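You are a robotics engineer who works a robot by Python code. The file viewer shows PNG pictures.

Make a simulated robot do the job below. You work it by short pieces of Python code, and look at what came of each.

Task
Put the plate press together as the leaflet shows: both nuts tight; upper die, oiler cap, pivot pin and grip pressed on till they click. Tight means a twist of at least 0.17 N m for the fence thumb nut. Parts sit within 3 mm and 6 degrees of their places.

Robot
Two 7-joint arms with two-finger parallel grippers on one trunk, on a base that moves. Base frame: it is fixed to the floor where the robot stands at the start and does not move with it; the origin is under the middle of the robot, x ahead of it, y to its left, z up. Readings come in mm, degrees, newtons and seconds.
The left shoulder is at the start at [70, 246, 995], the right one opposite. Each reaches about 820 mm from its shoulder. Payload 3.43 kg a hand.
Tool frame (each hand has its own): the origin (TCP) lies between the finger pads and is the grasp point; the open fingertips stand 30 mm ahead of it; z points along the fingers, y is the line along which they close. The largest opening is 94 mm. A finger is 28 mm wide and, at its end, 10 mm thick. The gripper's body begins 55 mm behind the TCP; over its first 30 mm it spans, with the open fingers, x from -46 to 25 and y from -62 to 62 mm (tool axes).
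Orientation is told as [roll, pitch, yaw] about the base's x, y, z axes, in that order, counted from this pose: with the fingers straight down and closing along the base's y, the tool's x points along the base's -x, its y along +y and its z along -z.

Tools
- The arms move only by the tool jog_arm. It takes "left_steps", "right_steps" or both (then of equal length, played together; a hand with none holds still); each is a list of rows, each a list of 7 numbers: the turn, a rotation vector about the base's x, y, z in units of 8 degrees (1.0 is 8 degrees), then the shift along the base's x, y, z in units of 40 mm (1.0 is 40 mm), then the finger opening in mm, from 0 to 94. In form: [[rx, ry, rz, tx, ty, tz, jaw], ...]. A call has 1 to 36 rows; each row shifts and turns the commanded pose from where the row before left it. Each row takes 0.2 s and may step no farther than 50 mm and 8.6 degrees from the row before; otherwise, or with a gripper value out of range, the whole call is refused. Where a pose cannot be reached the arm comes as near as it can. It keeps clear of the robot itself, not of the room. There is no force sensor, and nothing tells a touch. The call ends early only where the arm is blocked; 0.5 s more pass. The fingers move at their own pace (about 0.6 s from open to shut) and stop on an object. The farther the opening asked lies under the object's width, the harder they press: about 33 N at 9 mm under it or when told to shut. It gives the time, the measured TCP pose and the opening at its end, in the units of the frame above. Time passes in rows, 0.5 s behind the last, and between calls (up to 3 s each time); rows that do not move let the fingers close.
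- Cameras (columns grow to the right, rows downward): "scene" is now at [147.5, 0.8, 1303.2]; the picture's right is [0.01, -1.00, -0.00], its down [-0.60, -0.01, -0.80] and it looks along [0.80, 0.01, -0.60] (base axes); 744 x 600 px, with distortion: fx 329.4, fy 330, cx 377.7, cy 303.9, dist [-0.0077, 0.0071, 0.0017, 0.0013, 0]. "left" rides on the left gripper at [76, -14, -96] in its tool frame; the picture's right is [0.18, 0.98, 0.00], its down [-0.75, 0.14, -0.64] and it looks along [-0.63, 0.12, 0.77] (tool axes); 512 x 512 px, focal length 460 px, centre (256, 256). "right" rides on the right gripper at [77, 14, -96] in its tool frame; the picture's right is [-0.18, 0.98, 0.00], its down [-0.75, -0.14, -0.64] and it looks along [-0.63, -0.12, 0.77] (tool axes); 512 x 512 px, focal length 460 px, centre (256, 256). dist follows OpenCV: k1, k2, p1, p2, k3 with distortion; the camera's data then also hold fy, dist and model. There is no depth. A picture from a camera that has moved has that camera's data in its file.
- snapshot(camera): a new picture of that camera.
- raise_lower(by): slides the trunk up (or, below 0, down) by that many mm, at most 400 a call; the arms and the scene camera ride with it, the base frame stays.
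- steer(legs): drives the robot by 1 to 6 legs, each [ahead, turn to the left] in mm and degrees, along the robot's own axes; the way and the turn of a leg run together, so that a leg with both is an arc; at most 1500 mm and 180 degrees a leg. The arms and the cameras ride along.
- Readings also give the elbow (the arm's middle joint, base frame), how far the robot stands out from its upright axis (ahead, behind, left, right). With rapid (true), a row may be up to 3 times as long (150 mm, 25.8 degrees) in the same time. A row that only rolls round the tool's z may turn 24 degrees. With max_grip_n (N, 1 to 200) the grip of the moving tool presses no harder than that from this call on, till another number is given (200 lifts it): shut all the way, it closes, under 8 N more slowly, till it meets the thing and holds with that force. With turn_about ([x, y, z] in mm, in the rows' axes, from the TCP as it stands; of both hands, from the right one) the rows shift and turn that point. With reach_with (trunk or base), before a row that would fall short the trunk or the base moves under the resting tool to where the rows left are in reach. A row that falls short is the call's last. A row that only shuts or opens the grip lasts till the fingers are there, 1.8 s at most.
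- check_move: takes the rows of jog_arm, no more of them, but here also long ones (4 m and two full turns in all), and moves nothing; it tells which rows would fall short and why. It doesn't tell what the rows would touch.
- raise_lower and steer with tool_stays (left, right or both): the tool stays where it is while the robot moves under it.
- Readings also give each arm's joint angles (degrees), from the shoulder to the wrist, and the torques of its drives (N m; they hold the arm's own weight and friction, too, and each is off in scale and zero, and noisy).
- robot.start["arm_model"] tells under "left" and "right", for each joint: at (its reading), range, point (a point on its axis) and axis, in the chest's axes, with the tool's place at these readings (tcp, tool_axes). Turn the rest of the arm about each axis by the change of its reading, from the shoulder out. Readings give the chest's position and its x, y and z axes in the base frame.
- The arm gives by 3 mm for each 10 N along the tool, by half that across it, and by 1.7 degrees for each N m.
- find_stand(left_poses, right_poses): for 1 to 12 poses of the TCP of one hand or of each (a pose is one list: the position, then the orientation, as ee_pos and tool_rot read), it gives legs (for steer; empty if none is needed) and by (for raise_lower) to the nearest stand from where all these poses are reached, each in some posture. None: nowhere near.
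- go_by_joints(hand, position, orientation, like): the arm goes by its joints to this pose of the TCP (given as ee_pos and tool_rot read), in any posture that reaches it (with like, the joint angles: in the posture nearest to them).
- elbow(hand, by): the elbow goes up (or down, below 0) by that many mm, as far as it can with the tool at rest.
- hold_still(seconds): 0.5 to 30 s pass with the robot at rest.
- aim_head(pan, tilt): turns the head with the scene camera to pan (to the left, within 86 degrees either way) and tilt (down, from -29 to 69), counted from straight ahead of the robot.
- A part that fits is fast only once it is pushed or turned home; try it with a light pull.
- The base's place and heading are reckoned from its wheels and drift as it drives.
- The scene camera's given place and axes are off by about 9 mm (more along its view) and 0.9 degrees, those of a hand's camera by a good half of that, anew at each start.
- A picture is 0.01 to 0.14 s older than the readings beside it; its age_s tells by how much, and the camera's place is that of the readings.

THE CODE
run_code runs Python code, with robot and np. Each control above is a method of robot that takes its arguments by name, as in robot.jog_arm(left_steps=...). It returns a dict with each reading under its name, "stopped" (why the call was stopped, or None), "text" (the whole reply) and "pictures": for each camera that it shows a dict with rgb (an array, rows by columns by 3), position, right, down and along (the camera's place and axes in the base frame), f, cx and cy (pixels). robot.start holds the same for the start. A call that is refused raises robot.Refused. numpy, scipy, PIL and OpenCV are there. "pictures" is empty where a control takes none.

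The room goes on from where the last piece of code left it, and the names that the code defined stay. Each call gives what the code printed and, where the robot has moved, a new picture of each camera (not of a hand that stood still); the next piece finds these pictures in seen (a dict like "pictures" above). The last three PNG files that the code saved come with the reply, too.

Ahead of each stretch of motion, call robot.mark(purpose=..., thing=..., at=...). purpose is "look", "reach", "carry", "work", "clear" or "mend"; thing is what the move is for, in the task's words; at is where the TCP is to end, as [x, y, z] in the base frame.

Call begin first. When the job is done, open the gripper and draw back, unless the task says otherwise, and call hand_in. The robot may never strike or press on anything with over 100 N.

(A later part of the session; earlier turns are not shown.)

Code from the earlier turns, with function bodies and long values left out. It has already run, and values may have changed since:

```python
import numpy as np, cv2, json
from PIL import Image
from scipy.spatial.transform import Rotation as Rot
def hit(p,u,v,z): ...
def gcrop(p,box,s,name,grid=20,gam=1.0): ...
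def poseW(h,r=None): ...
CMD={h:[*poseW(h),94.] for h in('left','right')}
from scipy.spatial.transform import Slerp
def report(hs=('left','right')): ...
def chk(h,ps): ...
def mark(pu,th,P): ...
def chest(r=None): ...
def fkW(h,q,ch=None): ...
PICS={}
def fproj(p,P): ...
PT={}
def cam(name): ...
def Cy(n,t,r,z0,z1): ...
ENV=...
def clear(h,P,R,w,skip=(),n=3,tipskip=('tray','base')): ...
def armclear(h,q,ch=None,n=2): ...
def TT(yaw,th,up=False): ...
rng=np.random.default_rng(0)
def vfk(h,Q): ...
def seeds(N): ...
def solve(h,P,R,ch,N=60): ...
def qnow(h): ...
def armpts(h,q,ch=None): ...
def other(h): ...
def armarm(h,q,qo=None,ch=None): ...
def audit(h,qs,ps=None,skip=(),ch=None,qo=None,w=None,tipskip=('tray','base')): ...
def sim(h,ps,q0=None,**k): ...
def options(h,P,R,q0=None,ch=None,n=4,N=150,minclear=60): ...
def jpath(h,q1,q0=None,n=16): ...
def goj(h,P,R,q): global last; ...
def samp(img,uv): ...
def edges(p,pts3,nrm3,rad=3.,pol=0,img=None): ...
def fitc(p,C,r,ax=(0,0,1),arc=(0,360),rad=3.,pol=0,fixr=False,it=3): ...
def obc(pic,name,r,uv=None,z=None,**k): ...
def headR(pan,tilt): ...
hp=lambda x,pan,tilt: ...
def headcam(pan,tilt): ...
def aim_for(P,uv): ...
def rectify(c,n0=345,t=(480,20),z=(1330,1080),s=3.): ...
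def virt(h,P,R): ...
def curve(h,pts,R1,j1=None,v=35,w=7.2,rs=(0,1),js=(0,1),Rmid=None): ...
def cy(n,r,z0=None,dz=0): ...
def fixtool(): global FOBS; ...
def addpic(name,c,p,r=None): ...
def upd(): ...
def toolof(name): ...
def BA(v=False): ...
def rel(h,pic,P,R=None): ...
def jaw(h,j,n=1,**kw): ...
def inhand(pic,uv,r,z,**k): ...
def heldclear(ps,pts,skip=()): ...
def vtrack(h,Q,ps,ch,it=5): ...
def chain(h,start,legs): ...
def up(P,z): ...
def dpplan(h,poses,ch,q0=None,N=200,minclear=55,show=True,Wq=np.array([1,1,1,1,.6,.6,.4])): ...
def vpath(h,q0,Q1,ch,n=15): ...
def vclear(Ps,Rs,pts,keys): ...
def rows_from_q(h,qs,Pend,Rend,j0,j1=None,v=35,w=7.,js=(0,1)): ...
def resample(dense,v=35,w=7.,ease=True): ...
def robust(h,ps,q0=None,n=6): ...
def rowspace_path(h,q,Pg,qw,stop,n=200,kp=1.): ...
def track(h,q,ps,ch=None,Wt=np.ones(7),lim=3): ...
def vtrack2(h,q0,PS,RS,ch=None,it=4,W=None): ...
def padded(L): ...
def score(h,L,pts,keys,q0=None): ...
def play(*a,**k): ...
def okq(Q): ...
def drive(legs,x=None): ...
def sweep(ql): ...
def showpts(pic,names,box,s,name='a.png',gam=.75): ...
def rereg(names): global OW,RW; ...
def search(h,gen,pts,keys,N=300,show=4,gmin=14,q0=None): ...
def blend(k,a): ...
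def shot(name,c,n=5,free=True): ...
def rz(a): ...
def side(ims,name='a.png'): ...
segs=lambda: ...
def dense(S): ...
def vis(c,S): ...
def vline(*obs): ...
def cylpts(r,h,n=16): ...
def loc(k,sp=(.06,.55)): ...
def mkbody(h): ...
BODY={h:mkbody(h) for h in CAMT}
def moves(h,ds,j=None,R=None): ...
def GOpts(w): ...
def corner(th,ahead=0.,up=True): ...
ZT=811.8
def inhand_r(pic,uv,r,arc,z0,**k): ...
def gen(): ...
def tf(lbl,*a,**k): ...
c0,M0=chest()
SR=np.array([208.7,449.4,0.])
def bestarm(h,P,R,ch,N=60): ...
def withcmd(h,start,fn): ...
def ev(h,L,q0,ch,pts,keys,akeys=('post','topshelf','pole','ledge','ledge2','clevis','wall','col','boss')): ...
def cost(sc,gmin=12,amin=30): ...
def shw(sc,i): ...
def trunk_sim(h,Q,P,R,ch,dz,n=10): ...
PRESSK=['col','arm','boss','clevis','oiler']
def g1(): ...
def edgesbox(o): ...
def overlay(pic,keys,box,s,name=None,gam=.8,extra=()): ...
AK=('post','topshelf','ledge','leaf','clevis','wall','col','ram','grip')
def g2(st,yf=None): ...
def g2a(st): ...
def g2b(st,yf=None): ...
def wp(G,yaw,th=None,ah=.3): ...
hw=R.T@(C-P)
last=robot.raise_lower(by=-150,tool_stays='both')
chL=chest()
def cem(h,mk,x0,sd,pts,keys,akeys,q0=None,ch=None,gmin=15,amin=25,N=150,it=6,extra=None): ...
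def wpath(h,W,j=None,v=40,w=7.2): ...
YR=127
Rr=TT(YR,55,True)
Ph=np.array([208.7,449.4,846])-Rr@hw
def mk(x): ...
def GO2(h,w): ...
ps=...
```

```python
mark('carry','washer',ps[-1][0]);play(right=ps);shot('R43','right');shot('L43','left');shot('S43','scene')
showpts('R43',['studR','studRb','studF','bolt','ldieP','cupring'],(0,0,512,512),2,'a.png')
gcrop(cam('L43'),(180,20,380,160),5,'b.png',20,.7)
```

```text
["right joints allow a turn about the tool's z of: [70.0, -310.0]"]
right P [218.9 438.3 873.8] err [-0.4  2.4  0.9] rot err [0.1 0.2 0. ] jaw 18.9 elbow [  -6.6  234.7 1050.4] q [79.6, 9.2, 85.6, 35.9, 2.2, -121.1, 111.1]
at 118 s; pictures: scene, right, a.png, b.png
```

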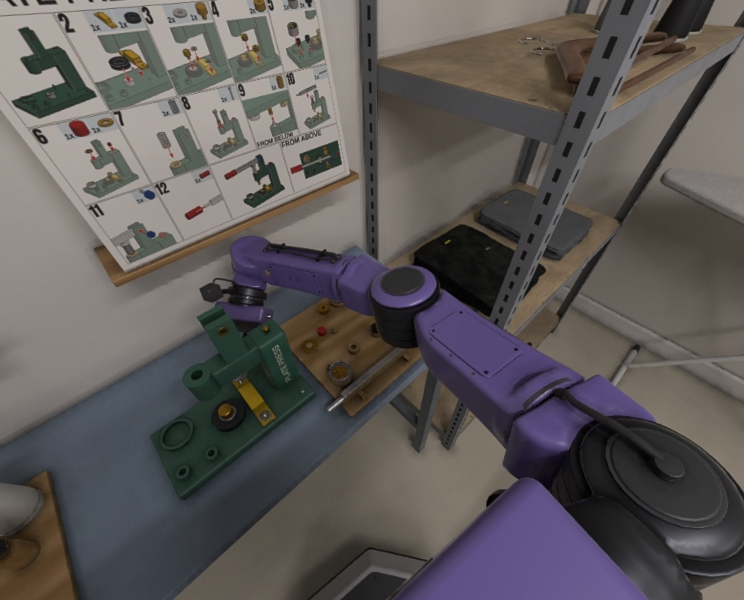

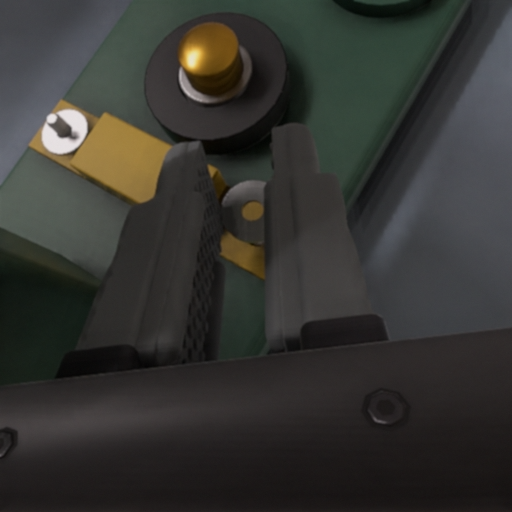

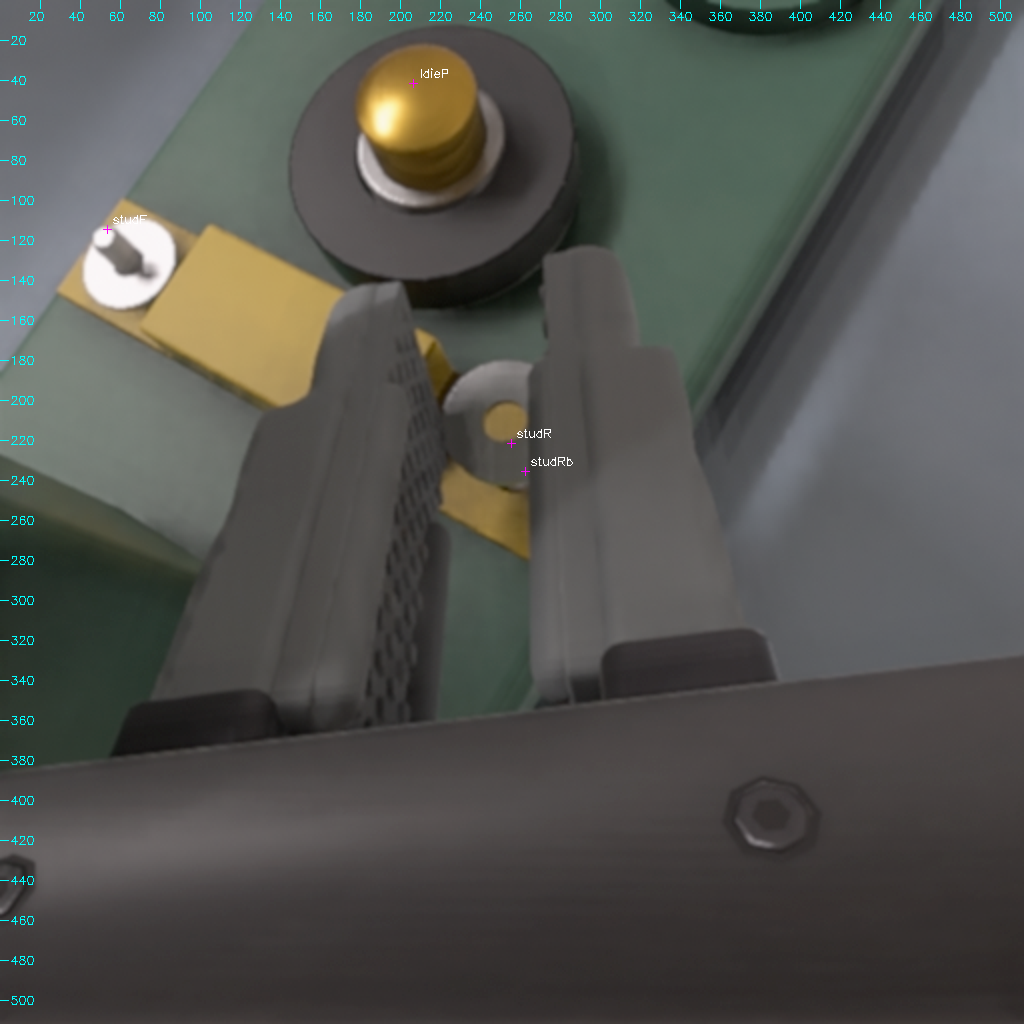

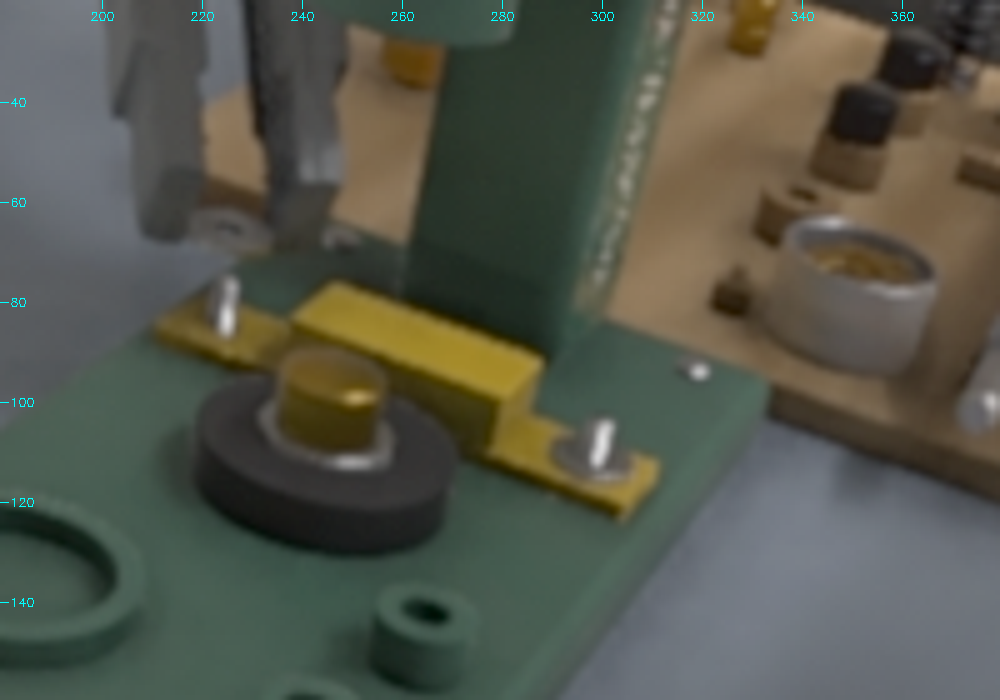

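```python
c=cam('R43');P,R=toolof('R43');print(P)
PT['washFc']=np.array([116.7,449.6,827.4]);PT['ringPc']=np.array([162.9,495.6,832.6]);PT['anvilc']=np.array([162.8,495.6,835.])
tf('washF',c,hit(c,64.5,131,827.4),10.15,arc=(80,330))
tf('ring',c,hit(c,217,78,832.6),27,arc=(-100,200))
tf('studF',c,hit(c,52.3,118.3,837.3),2.2,rad=1.5)
tf('ldie',c,hit(c,208.5,48,847.5),10.9,arc=(40,230))
tf('wB',c,hit(c,252.3,211.5,(P+R@hw)[2]),10.3,arc=(115,310));tf('hole',c,hit(c,252.8,211,(P+R@hw)[2]),3.15,rad=1.5);print(P+R@hw)
for k in('R36','R35'):
    c_=cam(k);tf(k+' ring',c_,PT['ringPc']+[0,-1,0],27,arc=(-40,220))
side([gcrop(c,(200,160,310,270),6,None,10,.7),gcrop(c,(20,90,130,200),6,None,10,.9)])
```

```text
[219.5 436.7 873.1]
washF [116.2 447.8 827.4] 10.0 0.16 [ 64.  130.8]
ring [164.3 492.8 832.6] 26.52 0.0 [216.8  77.6]
studF [116.9 448.  837.3] 2.11 0.12 [ 51.3 118.1]
ldie [163.7 494.  847.5] 10.76 0.04 [206.9  47.6]
wB [208.4 450.  846.2] 10.2 0.11 [251.  209.8]
hole [209.  449.9 846.2] 3.14 0.17 [252.3 210.9]
[208.7 450.3 846.2]
R36 ring [162.8 495.2 832.6] 27.51 0.16 [94.5 93.8]
R35 ring [162.8 494.9 832.6] 27.57 0.14 [101.5  98.6]
at 118 s; pictures: a.png
```

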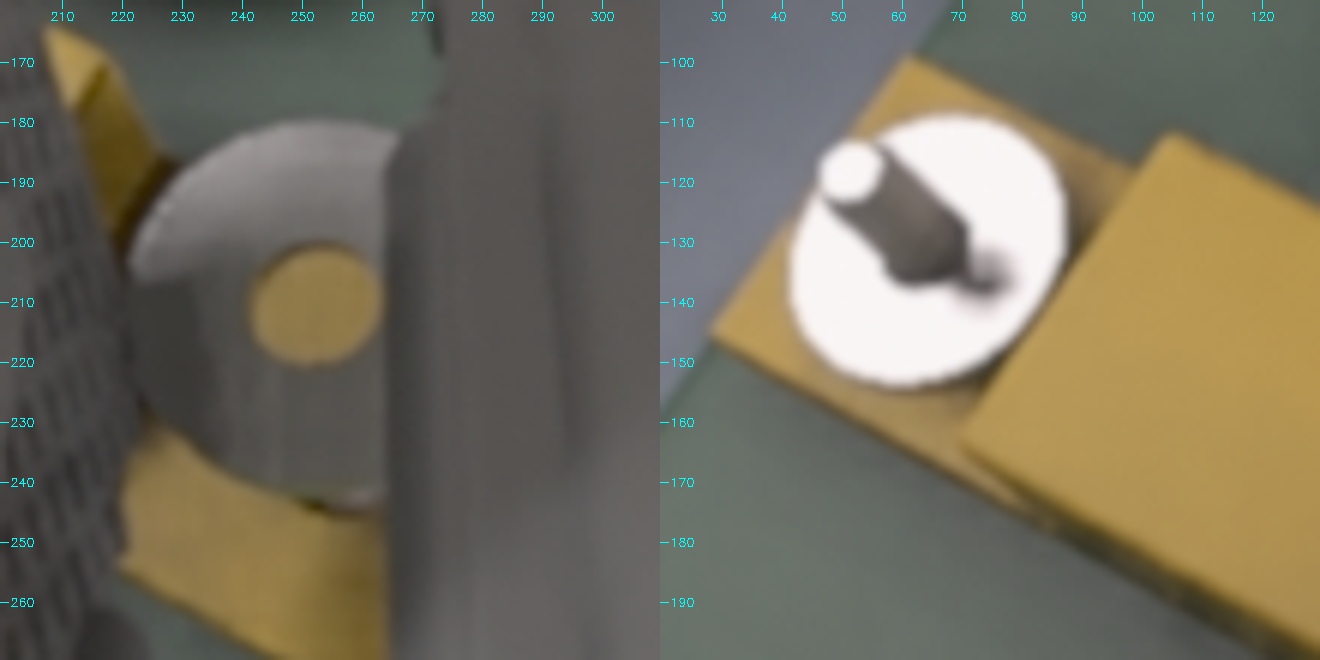

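```python
play(right=moves('right',[(0,-.6,-2.5),(0,-.6,-5)]));shot('R44','right');shot('L44','left')
def lookR(k):
    c=cam(k);P,R=toolof(k);print(P,'washer',P+R@hw)
    tf('washF',c,PT['washFc']+[0,-1,0],10.15,arc=(80,330));tf('ldie',c,np.array([163,494.6,847.5]),10.9,arc=(40,230));tf('ring',c,PT['ringPc']+[.5,-1,0],27.3,arc=(-100,200))
    print('stud px',fproj(c,PT['studR']),'hole px',fproj(c,P+R@hw))
    side([gcrop(c,(200,160,310,270),7,None,10,.7),gcrop(cam('L'+k[1:]),(200,50,255,105),14,None,10,.7)])
lookR('R44')
```

```text
["right joints allow a turn about the tool's z of: [70.0, -310.0]"]
right P [219.1 436.1 870.1] err [-0.3  0.8  2.2] rot err [0.2 0.1 0. ] jaw 18.9 elbow [  -4.8  237.9 1049.2] q [79.3, 9.0, 85.4, 35.1, 2.2, -121.3, 110.6]
[219.6 435.7 868.8] washer [208.9 449.3 842. ]
washF [116.6 448.5 827.4] 9.94 0.02 [ 60.5 122.2]
ldie [163.9 494.7 847.5] 10.56 0.17 [206.3  35.4]
ring [162.2 494.5 832.6] 27.76 0.17 [212.6  62.7]
stud px [[254.  214.2]] hole px [[252.2 209.7]]
at 118 s; pictures: scene, right, a.png
```

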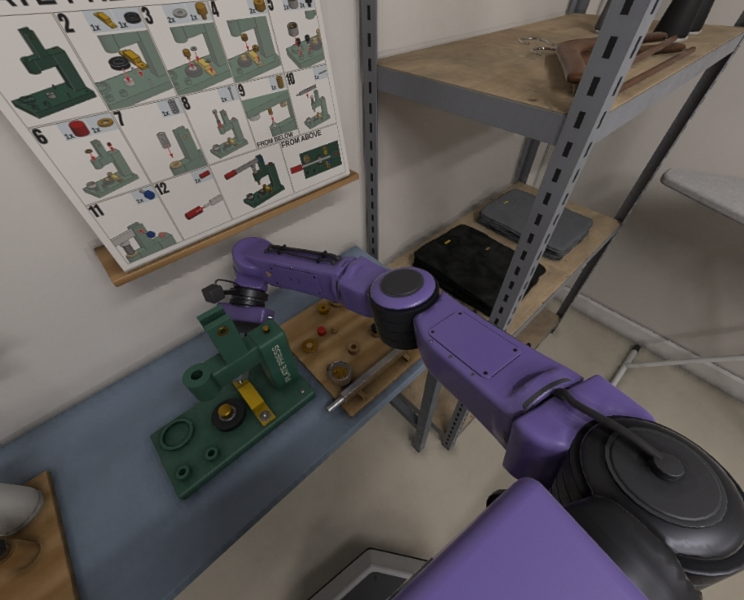

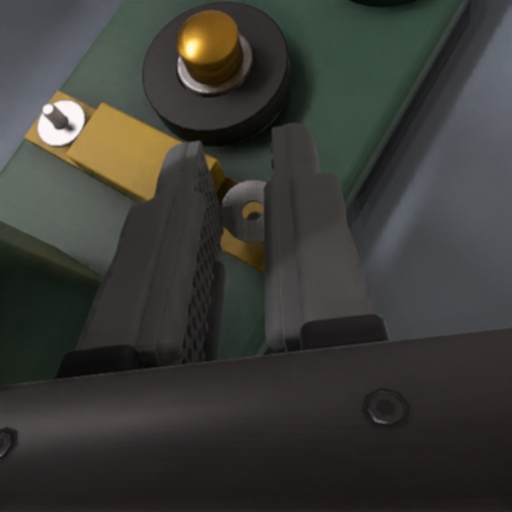

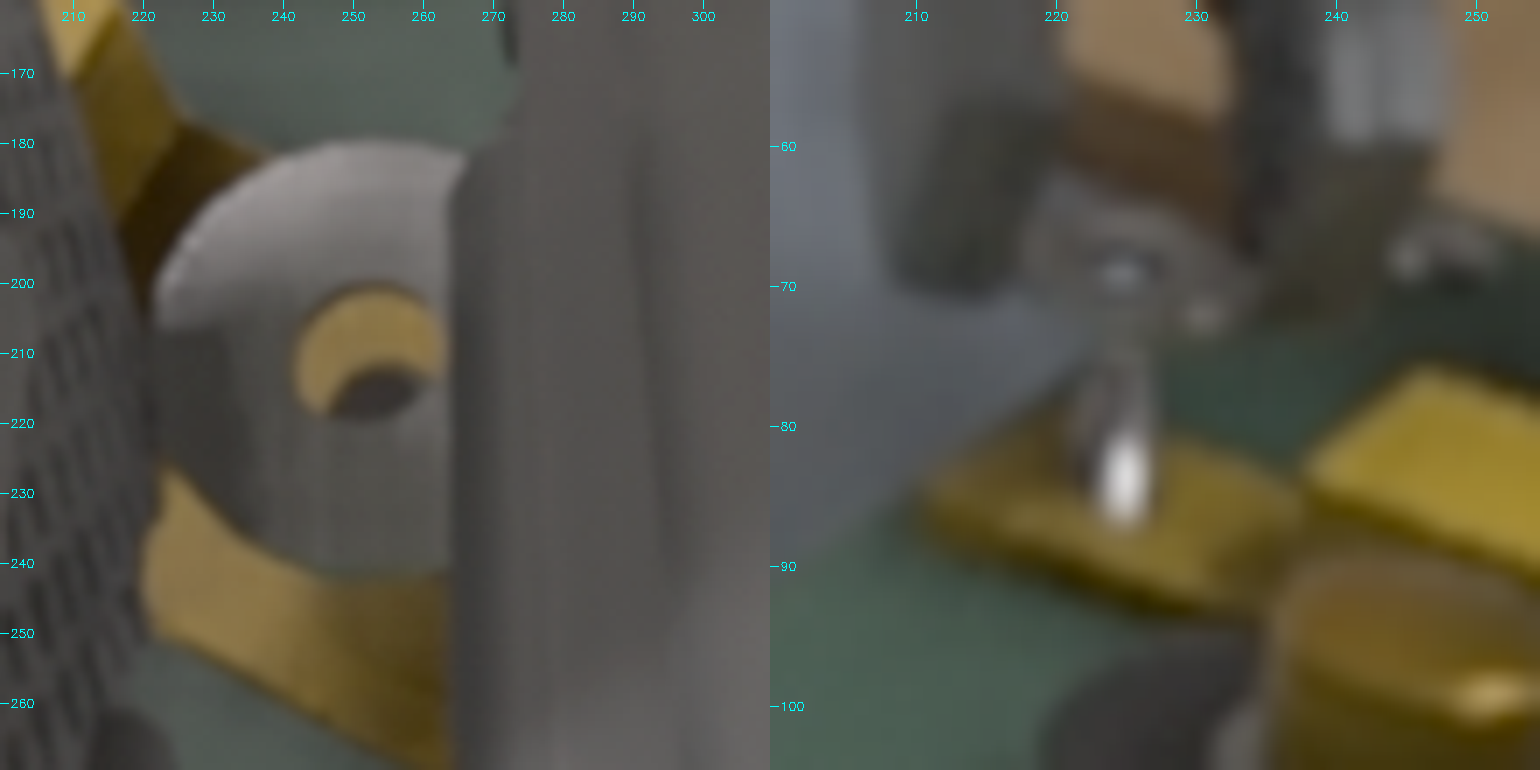

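```python
play(right=moves('right',[(.4,-.3,-2),(.4,-.3,-4.3)]));shot('R45','right');shot('L45','left');lookR('R45')
```

```text
["right joints allow a turn about the tool's z of: [70.0, -300.0]"]
right P [219.9 436.7 864. ] err [0.1 1.7 0.4] rot err [0.2 0.1 0. ] jaw 18.9 elbow [  -7.3  243.5 1046.1] q [78.8, 8.3, 85.2, 33.8, 2.3, -121.6, 110.0]
[220.1 435.4 863.7] washer [209.4 449.  836.9]
washF [116.5 448.1 827.4] 9.95 0.03 [ 52.1 114.8]
ldie [163.9 494.3 847.5] 10.66 0.0 [201.   24.1]
ring [162.2 494.1 832.6] 27.81 0.11 [208.  53.]
stud px [[250.6 207.3]] hole px [[252.2 209.7]]
at 119 s; pictures: scene, right, a.png
```

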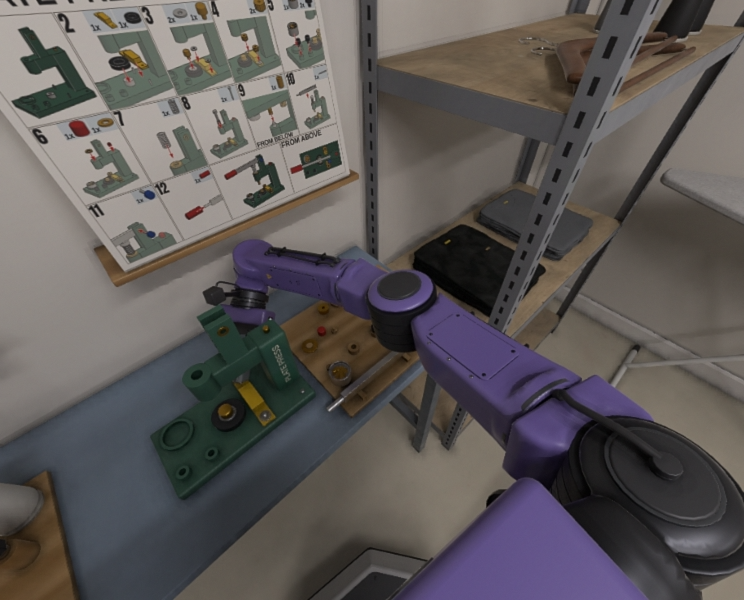

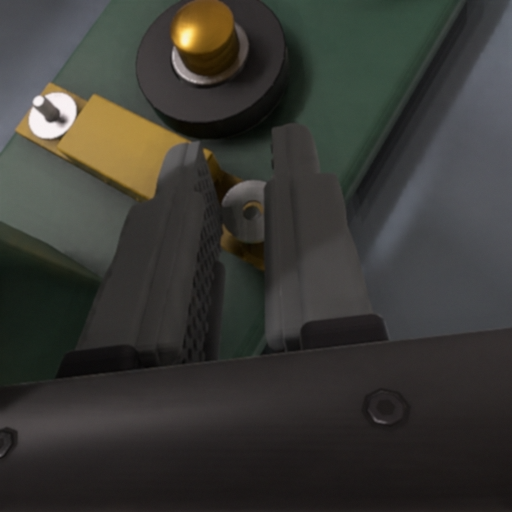

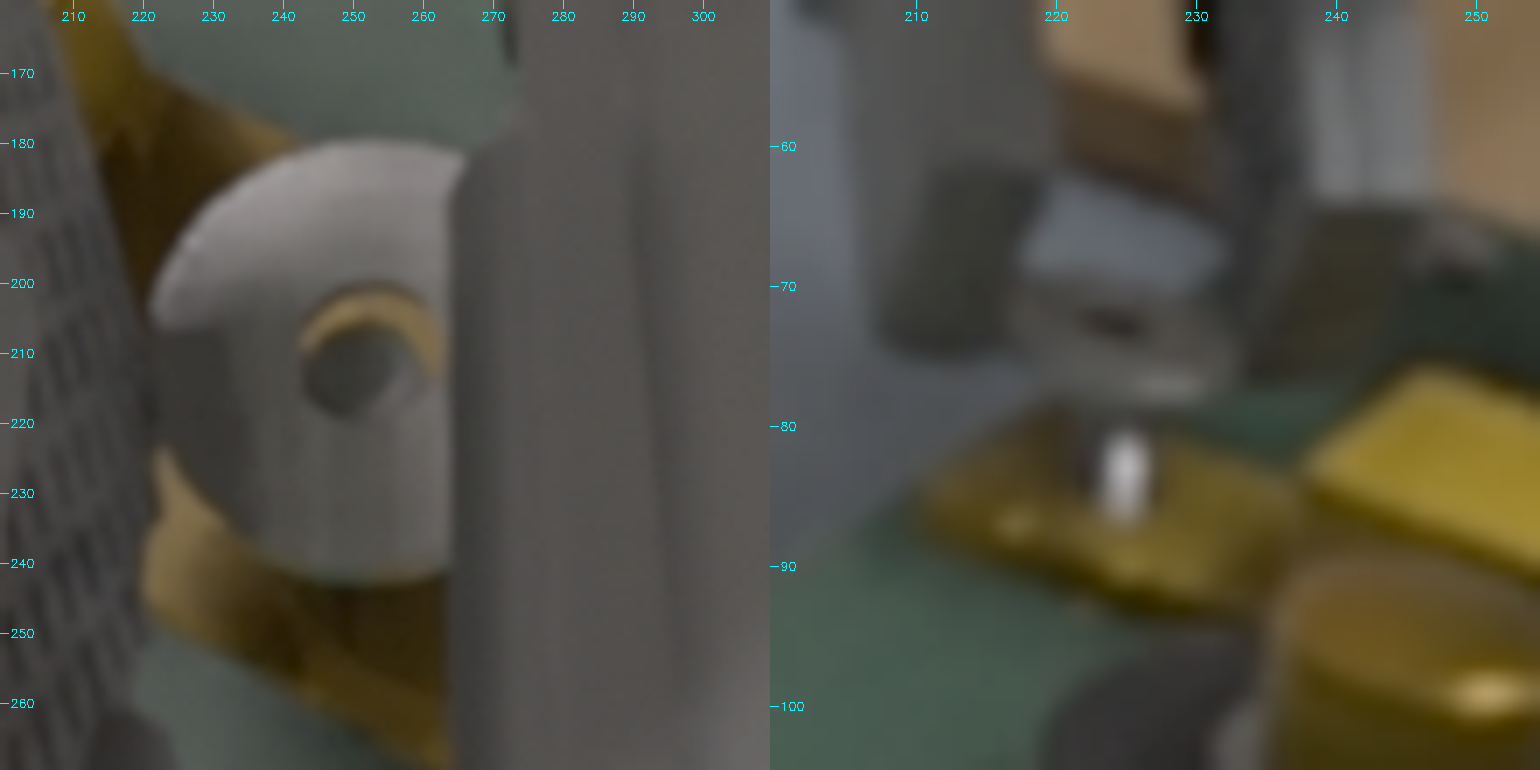

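```python
c=cam('R45');d=hit(c,249.2,212.7,835.7)-hit(c,252.5,210.6,836.9);print(d)
dx,dy=.8*d[0],.8*d[1]
play(right=moves('right',[(dx,dy,0),(dx,dy,-2),(dx,dy,-4.3)]));shot('R46','right');shot('L46','left');lookR('R46')
```

```text
[-1.  -0.8 -1.2]
["right joints allow a turn about the tool's z of: [70.0, -300.0]"]
right P [219.5 436.5 860.2] err [0.5 2.1 0.9] rot err [0.2 0.1 0. ] jaw 18.9 elbow [  -5.8  244.6 1043. ] q [78.5, 8.2, 85.0, 33.5, 2.1, -121.4, 109.4]
[219.8 435.1 859.5] washer [209.1 448.7 832.6]
washF [116.7 448.6 827.4] 9.95 0.05 [ 47.5 107.3]
ldie fail Residuals are not finite in the initial point.
ring [162.5 494.6 832.6] 27.8 0.06 [207.2  43.8]
stud px [[249.4 201.7]] hole px [[252.2 209.7]]
at 120 s; pictures: scene, right, a.png
```

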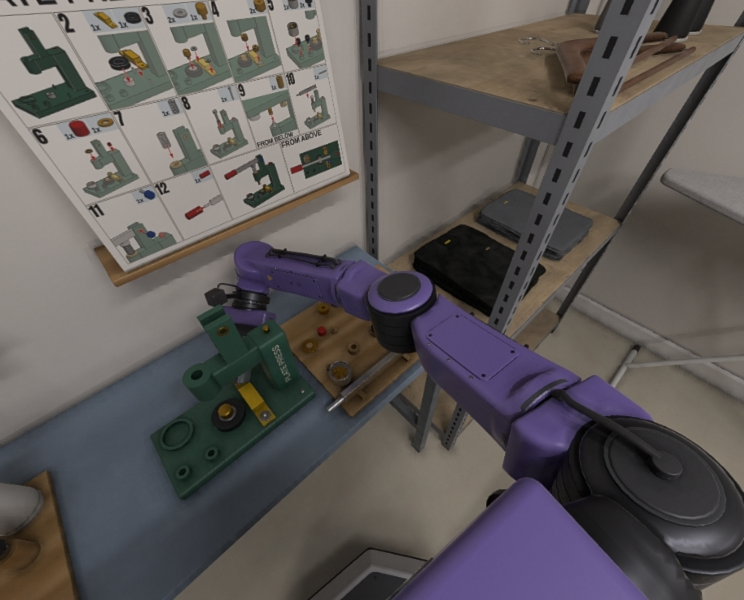

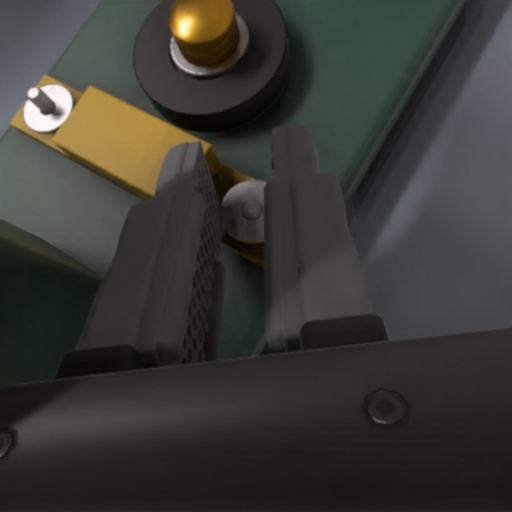

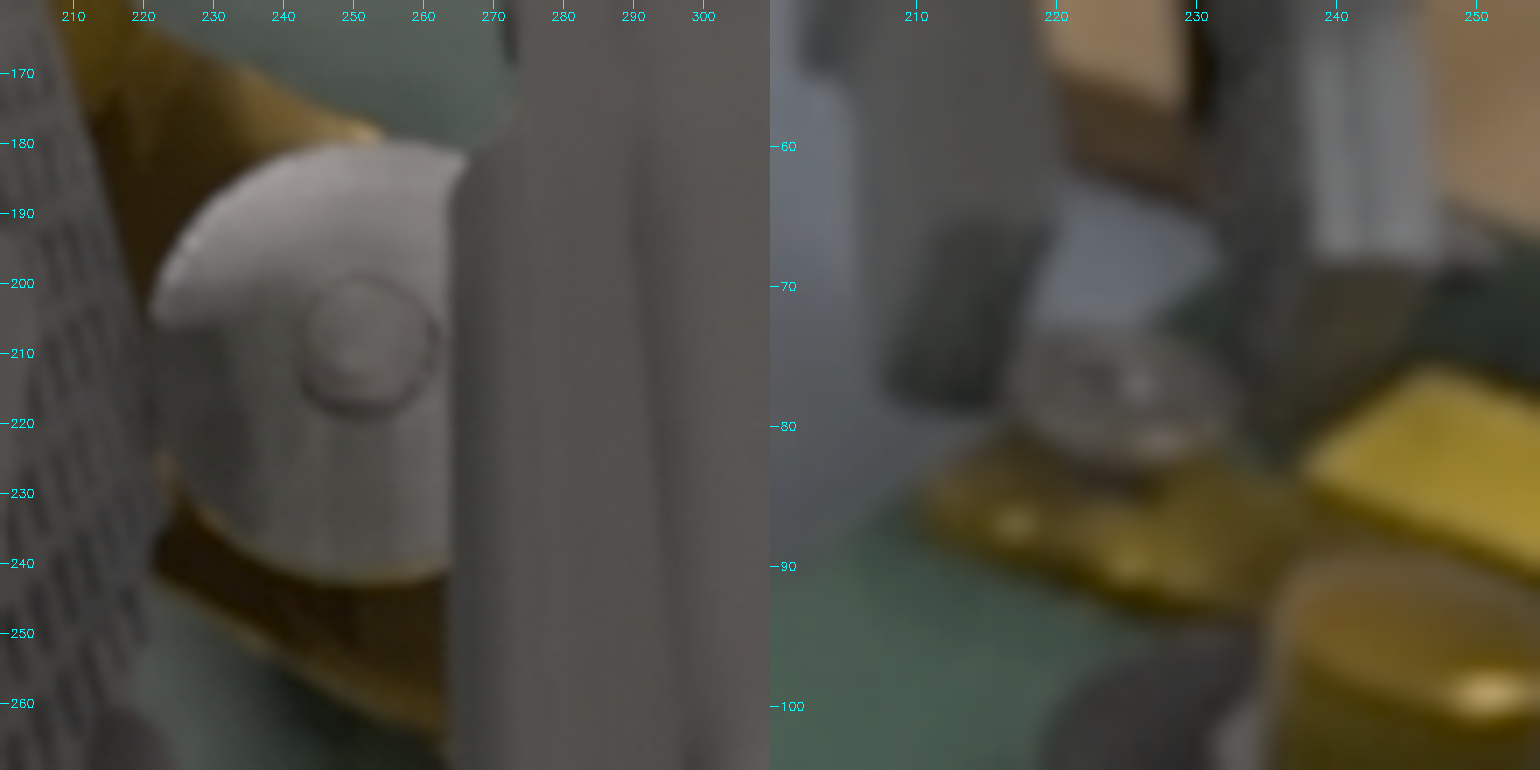

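```python
ps=moves('right',[(0,0,-1.8)]);ps.append((ps[-1][0],ps[-1][1],23.5));play(right=ps);shot('R47','right');shot('L47','left');lookR('R47')
```

```text
["right joints allow a turn about the tool's z of: [70.0, -300.0]"]
right P [219.7 435.6 858. ] err [0.7 1.2 0.5] rot err [ 0.1  0.1 -0.1] jaw 23.6 elbow [  -7.3  243.2 1042.9] q [78.4, 8.0, 84.9, 33.0, 2.2, -121.4, 109.2]
[219.8 434.6 857.9] washer [209.2 448.2 831. ]
washF [115.9 449.  827.4] 9.94 0.03 [ 44.4 102.2]
ldie fail Residuals are not finite in the initial point.
ring [162.1 494.4 832.6] 27.75 0.06 [205.2  39.5]
stud px [[249.3 198.5]] hole px [[252.2 209.7]]
at 121 s; pictures: scene, right, a.png
```

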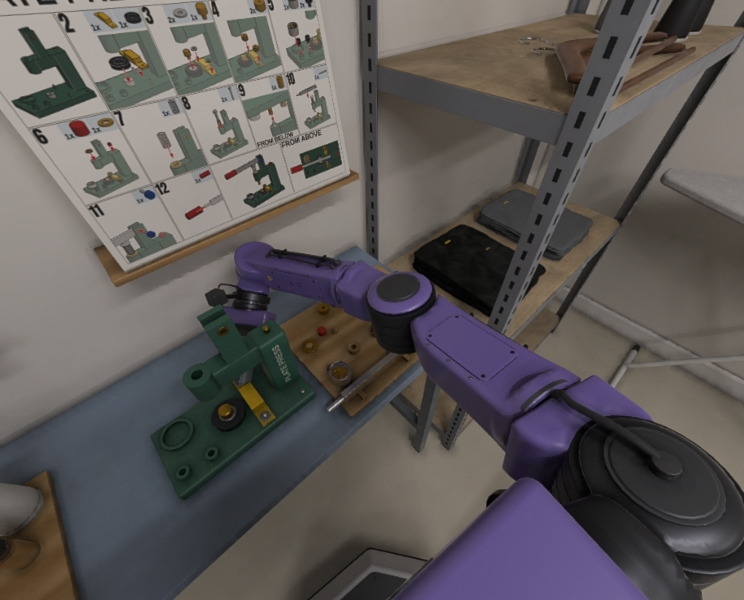

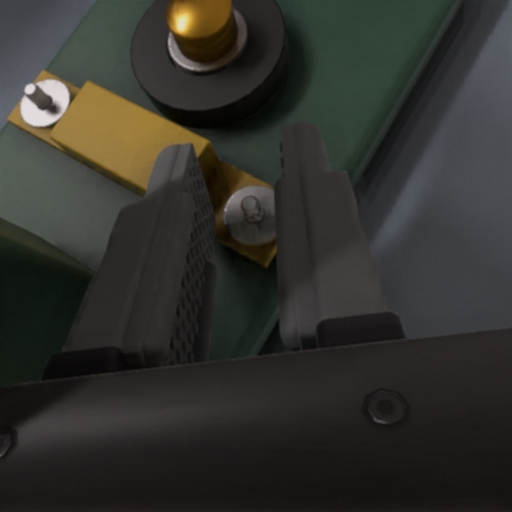

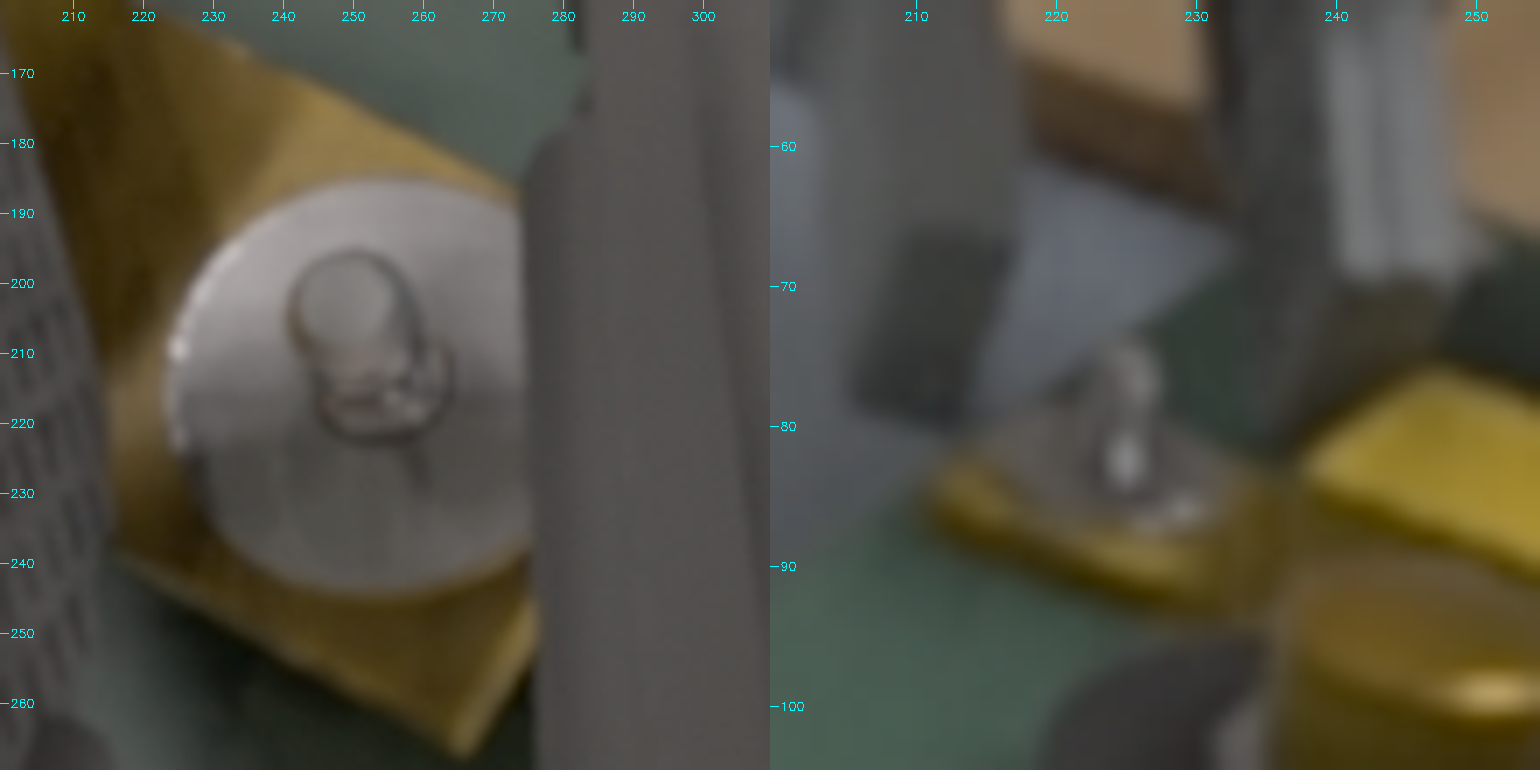

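```python
ENV['washR']=Cy(208.7,449.4,10.2,825.7,827.4)
print('cmd washer pos',CMD['right'][0]+CMD['right'][1]@hw)
def gallery(X,half,name='a.png',minres=.9,size=300,gam=.7,maxn=12):
    ims=[]
    for k in PICS:
        if k[0]=='f':continue
        c=cam(k);uv=fproj(c,X)[0];d=(X-c['position'])@c['along'];H,Wd=c['rgb'].shape[:2]
        if d>0 and 5<uv[0]<Wd-5 and 5<uv[1]<(H-5 if k[0]=='S' else 370) and c['f']/d>minres:
            s=max(int(half*c['f']/d),10);u,v=int(uv[0]),int(uv[1])
            im=cv2.resize(gcrop(c,(u-s,v-s,u+s,v+s),size/(2*s),None,20,gam),(size,size));cv2.putText(im,k,(size//2-20,size-10),0,.6,(255,255,0),1);ims.append((-c['f']/d,k,im))
    ims=[i[2] for i in sorted(ims,key=lambda x:x[:2])[:maxn]]
    while len(ims)%4:ims.append(np.zeros((size,size,3),np.uint8))
    Image.fromarray(np.vstack([np.hstack(ims[i:i+4]) for i in range(0,len(ims),4)])).save(name)
gallery(PT['nutA']-[0,0,7],30,'a.png');gallery(PT['nutB']-[0,0,7],30,'b.png',maxn=8)
gcrop(cam('S43'),(150,10,290,110),8,'c.png',0,.9)
```

```text
cmd washer pos [208.3 447.9 830.6]
at 121 s; pictures: a.png, b.png, c.png
```

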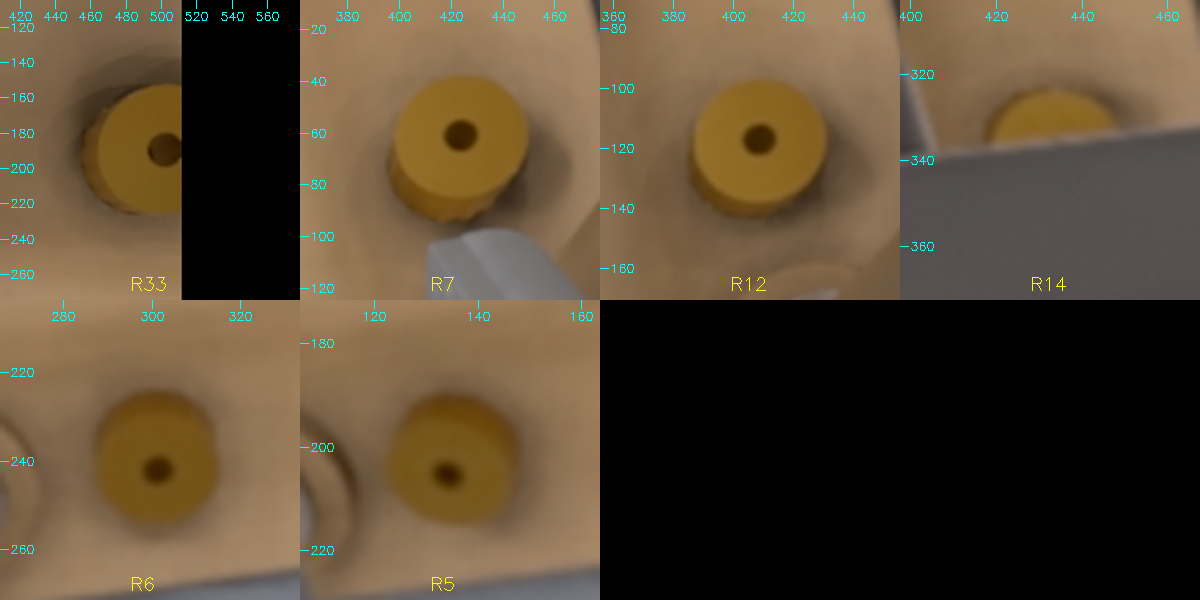

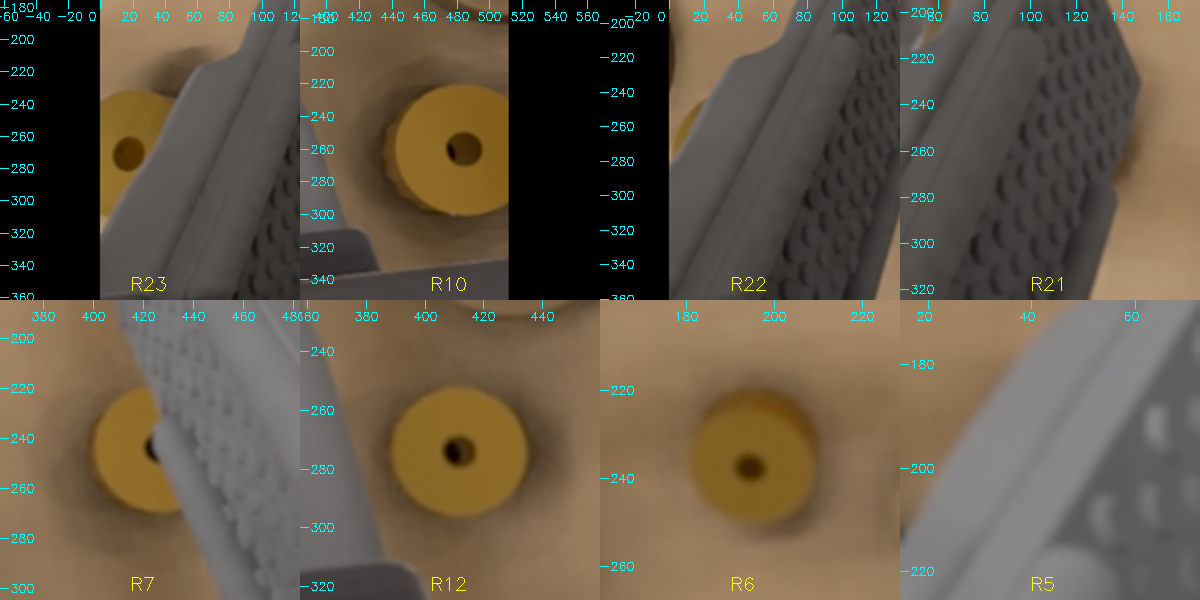

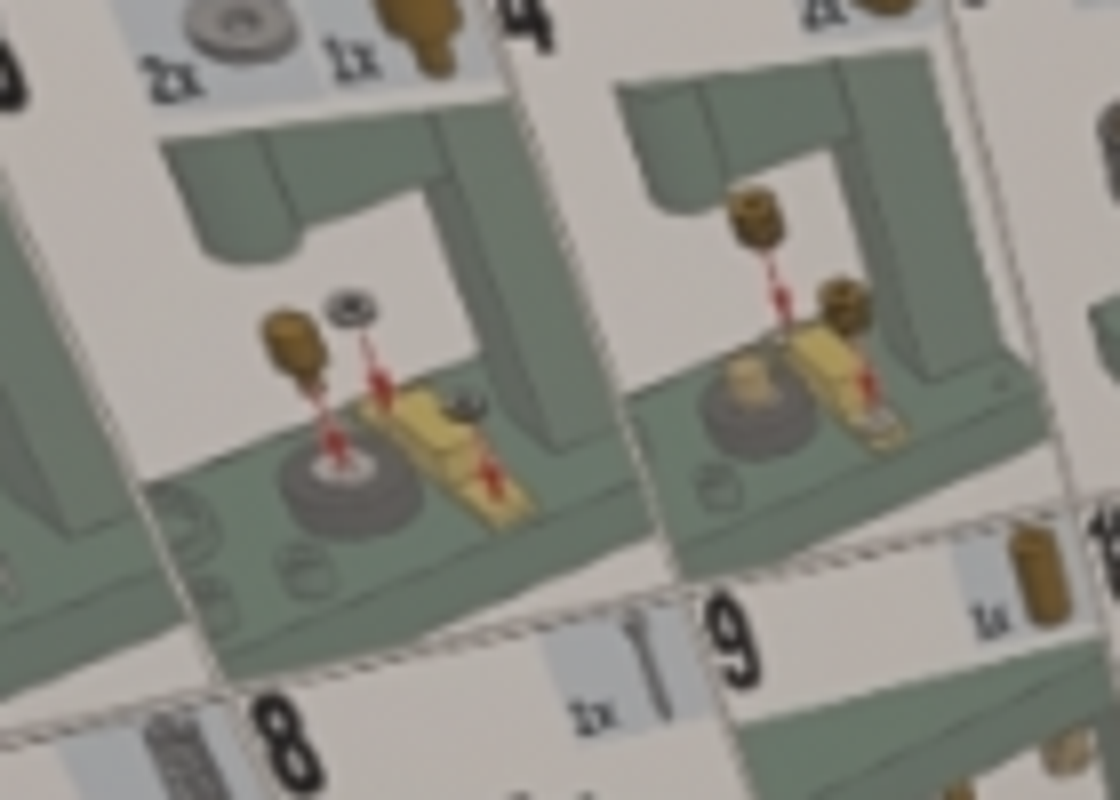

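```python
ch=chest()
SF=np.array([116.7,449.6,0.])
for h,S,yaws in(('left',SR,range(-40,-151,-10)),('right',SF,range(90,-91,-15))):
  for th in(55,60,65,70):
    s=''
    for yaw in yaws:
        P,R=wp(S+[0,0,839.5],yaw,th,-2);cl=clear(h,P,R,32,('studR','studF','washF','washR','fenceB','fenceP'),1,())[0];b=bestarm(h,P,R,ch,30)
        s+=' %d:%.0f%s/%s'%(yaw,cl[0],cl[1][:4] if cl[0]<6 else '',('%d'%b[0] if b else '--'))
    print(h,th,s)
```

```text
left 55  -40:-15boss/35 -50:-15boss/35 -60:-15boss/39 -70:-14boss/44 -80:-13boss/33 -90:-10boss/50 -100:-5boss/41 -110:2boss/21 -120:13/15 -130:12/18 -140:11/9 -150:11/--
left 60  -40:-11boss/43 -50:-11boss/42 -60:-10boss/49 -70:-8boss/54 -80:-5boss/32 -90:-2boss/51 -100:1boss/40 -110:8/19 -120:13/13 -130:12/8 -140:11/0 -150:7/--
left 65  -40:-4boss/49 -50:-4boss/56 -60:-2boss/59 -70:-2boss/46 -80:1boss/39 -90:3boss/27 -100:6/42 -110:14/26 -120:13/13 -130:12/8 -140:11/-6 -150:0wall/--
left 70  -40:3boss/64 -50:4boss/57 -60:5ring/46 -70:5ring/47 -80:7/23 -90:7/65 -100:10/44 -110:12/31 -120:13/17 -130:12/11 -140:10/-- -150:-6wall/--
right 55  90:-18col/32 75:-10col/50 60:5col/56 45:16/96 30:18/57 15:18/119 0:18/134 -15:15/127 -30:12/101 -45:11/79 -60:13/66 -75:-4boss/44 -90:-10boss/39
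right 60  90:-18col/42 75:-9col/59 60:9/67 45:16/100 30:18/109 15:18/121 0:18/123 -15:15/86 -30:12/104 -45:11/80 -60:13/61 -75:2boss/48 -90:-2boss/38
right 65  90:-18col/52 75:-7col/68 60:9/61 45:9/95 30:16/102 15:18/109 0:18/112 -15:15/109 -30:12/95 -45:11/75 -60:13/63 -75:10/52 -90:3boss/--
right 70  90:-18col/60 75:-6col/58 60:1tang/71 45:1tang/79 30:12/89 15:18/98 0:18/101 -15:15/98 -30:12/78 -45:11/76 -60:13/55 -75:4sock/-- -90:4sock/--
at 121 s; pictures: none, as the robot has not moved
```

```python
for k in['ldie','wpeg','wpeg2','wpeg3','ramfoot','ram','udie','pin','cap','seat','peg1','cup']:print(k,ENV[k][1].round(1))
for h,n,yaws in(('left','nutA',range(-50,21,10)),('right','nutB',range(-10,71,10)),('right','nutA',range(-10,51,10))):
  for th in(60,65,70):
    s=''
    for yaw in yaws:
        P,R=wp([*PT[n][:2],ZT+9.5],yaw,th,-2);cl=clear(h,P,R,36,(n,),1,())[0];b=bestarm(h,P,R,ch,30)
        s+=' %d:%.0f%s/%s'%(yaw,cl[0],cl[1][:5] if cl[0]<7 else '',('%d'%b[0] if b else '--'))
    print(h,n,th,s)
```

```text
ldie [122.6 240.7  12.  812.2 823.5]
wpeg [188.9 240.2   6.  812.2 821.6]
wpeg2 [119.  302.    6.  809.7 820. ]
wpeg3 [ 80.   72.    6.  809.7 820. ]
ramfoot [255.2 176.2  20.  812.2 823. ]
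ram [255.1 176.2   7.  812.2 930.2]
udie [181.5  89.    7.5 812.2 833. ]
pin [189.   45.   12.6 812.2 857.5]
cap [204.2 261.7   9.  812.2 824.9]
seat [188.6 304.3  17.  812.2 824.9]
peg1 [122.1 176.8  12.  812.2 834.7]
cup [ 91.5 300.   22.  809.7 838. ]
left nutA 60  -50:-17col/-44 -40:-0col/-14 -30:3ramfo/7 -20:-0ramfo/-- -10:-2ramfo/-- 0:-2ramfo/-- 10:-2ramfo/-- 20:-1ramfo/--
left nutA 65  -50:-20col/-38 -40:-4col/-11 -30:3ramfo/17 -20:-0ramfo/-- -10:-2ramfo/-- 0:-2ramfo/-- 10:-2ramfo/-- 20:-1ramfo/--
left nutA 70  -50:-17col/-32 -40:-4seat/-6 -30:3ramfo/22 -20:-0ramfo/-- -10:-2ramfo/-- 0:-2ramfo/-- 10:-2peg1/-- 20:-1peg1/--
right nutB 60  -10:2ramfo/54 0:4ramfo/76 10:1grip/49 20:2grip/36 30:-5pin/71 40:-2pin/34 50:-8pin/40 60:-11pin/60 70:-10pin/47
right nutB 65  -10:2peg1/56 0:-2grip/58 10:-8grip/53 20:-7grip/35 30:-8pin/33 40:-9pin/55 50:-8pin/34 60:-10pin/37 70:-10pin/55
right nutB 70  -10:-4peg1/57 0:-8grip/59 10:-12grip/49 20:-11grip/35 30:-8pin/44 40:-11pin/51 50:-10pin*/50 60:-12pin/47 70:-11pin/37
right nutA 60  -10:-2ramfo/60 0:-2ramfo/62 10:-2ramfo/56 20:-1ramfo/61 30:-1ram*/92 40:-5ram*/42 50:-4ram*/80
right nutA 65  -10:-2ramfo/76 0:-2ramfo/69 10:-2ramfo/56 20:-1ramfo/61 30:-1ram*/46 40:-5ram*/40 50:-4ram*/76
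right nutA 70  -10:-2ramfo/59 0:-2ramfo/59 10:-2peg1/58 20:-1peg1/59 30:-7grip/41 40:-7grip/44 50:-4ram*/40
at 121 s; pictures: none, as the robot has not moved
```

```python
gallery(np.array([255.2,176.2,822]),45,'a.png',maxn=8)
side([overlay('R7',['ramfoot','nutA','nutB'],(340,20,512,290),3.5),overlay('R12',['ramfoot','nutA','nutB'],(340,70,512,340),3.5)],'b.png')
```

```text
at 121 s; pictures: a.png, b.png
```

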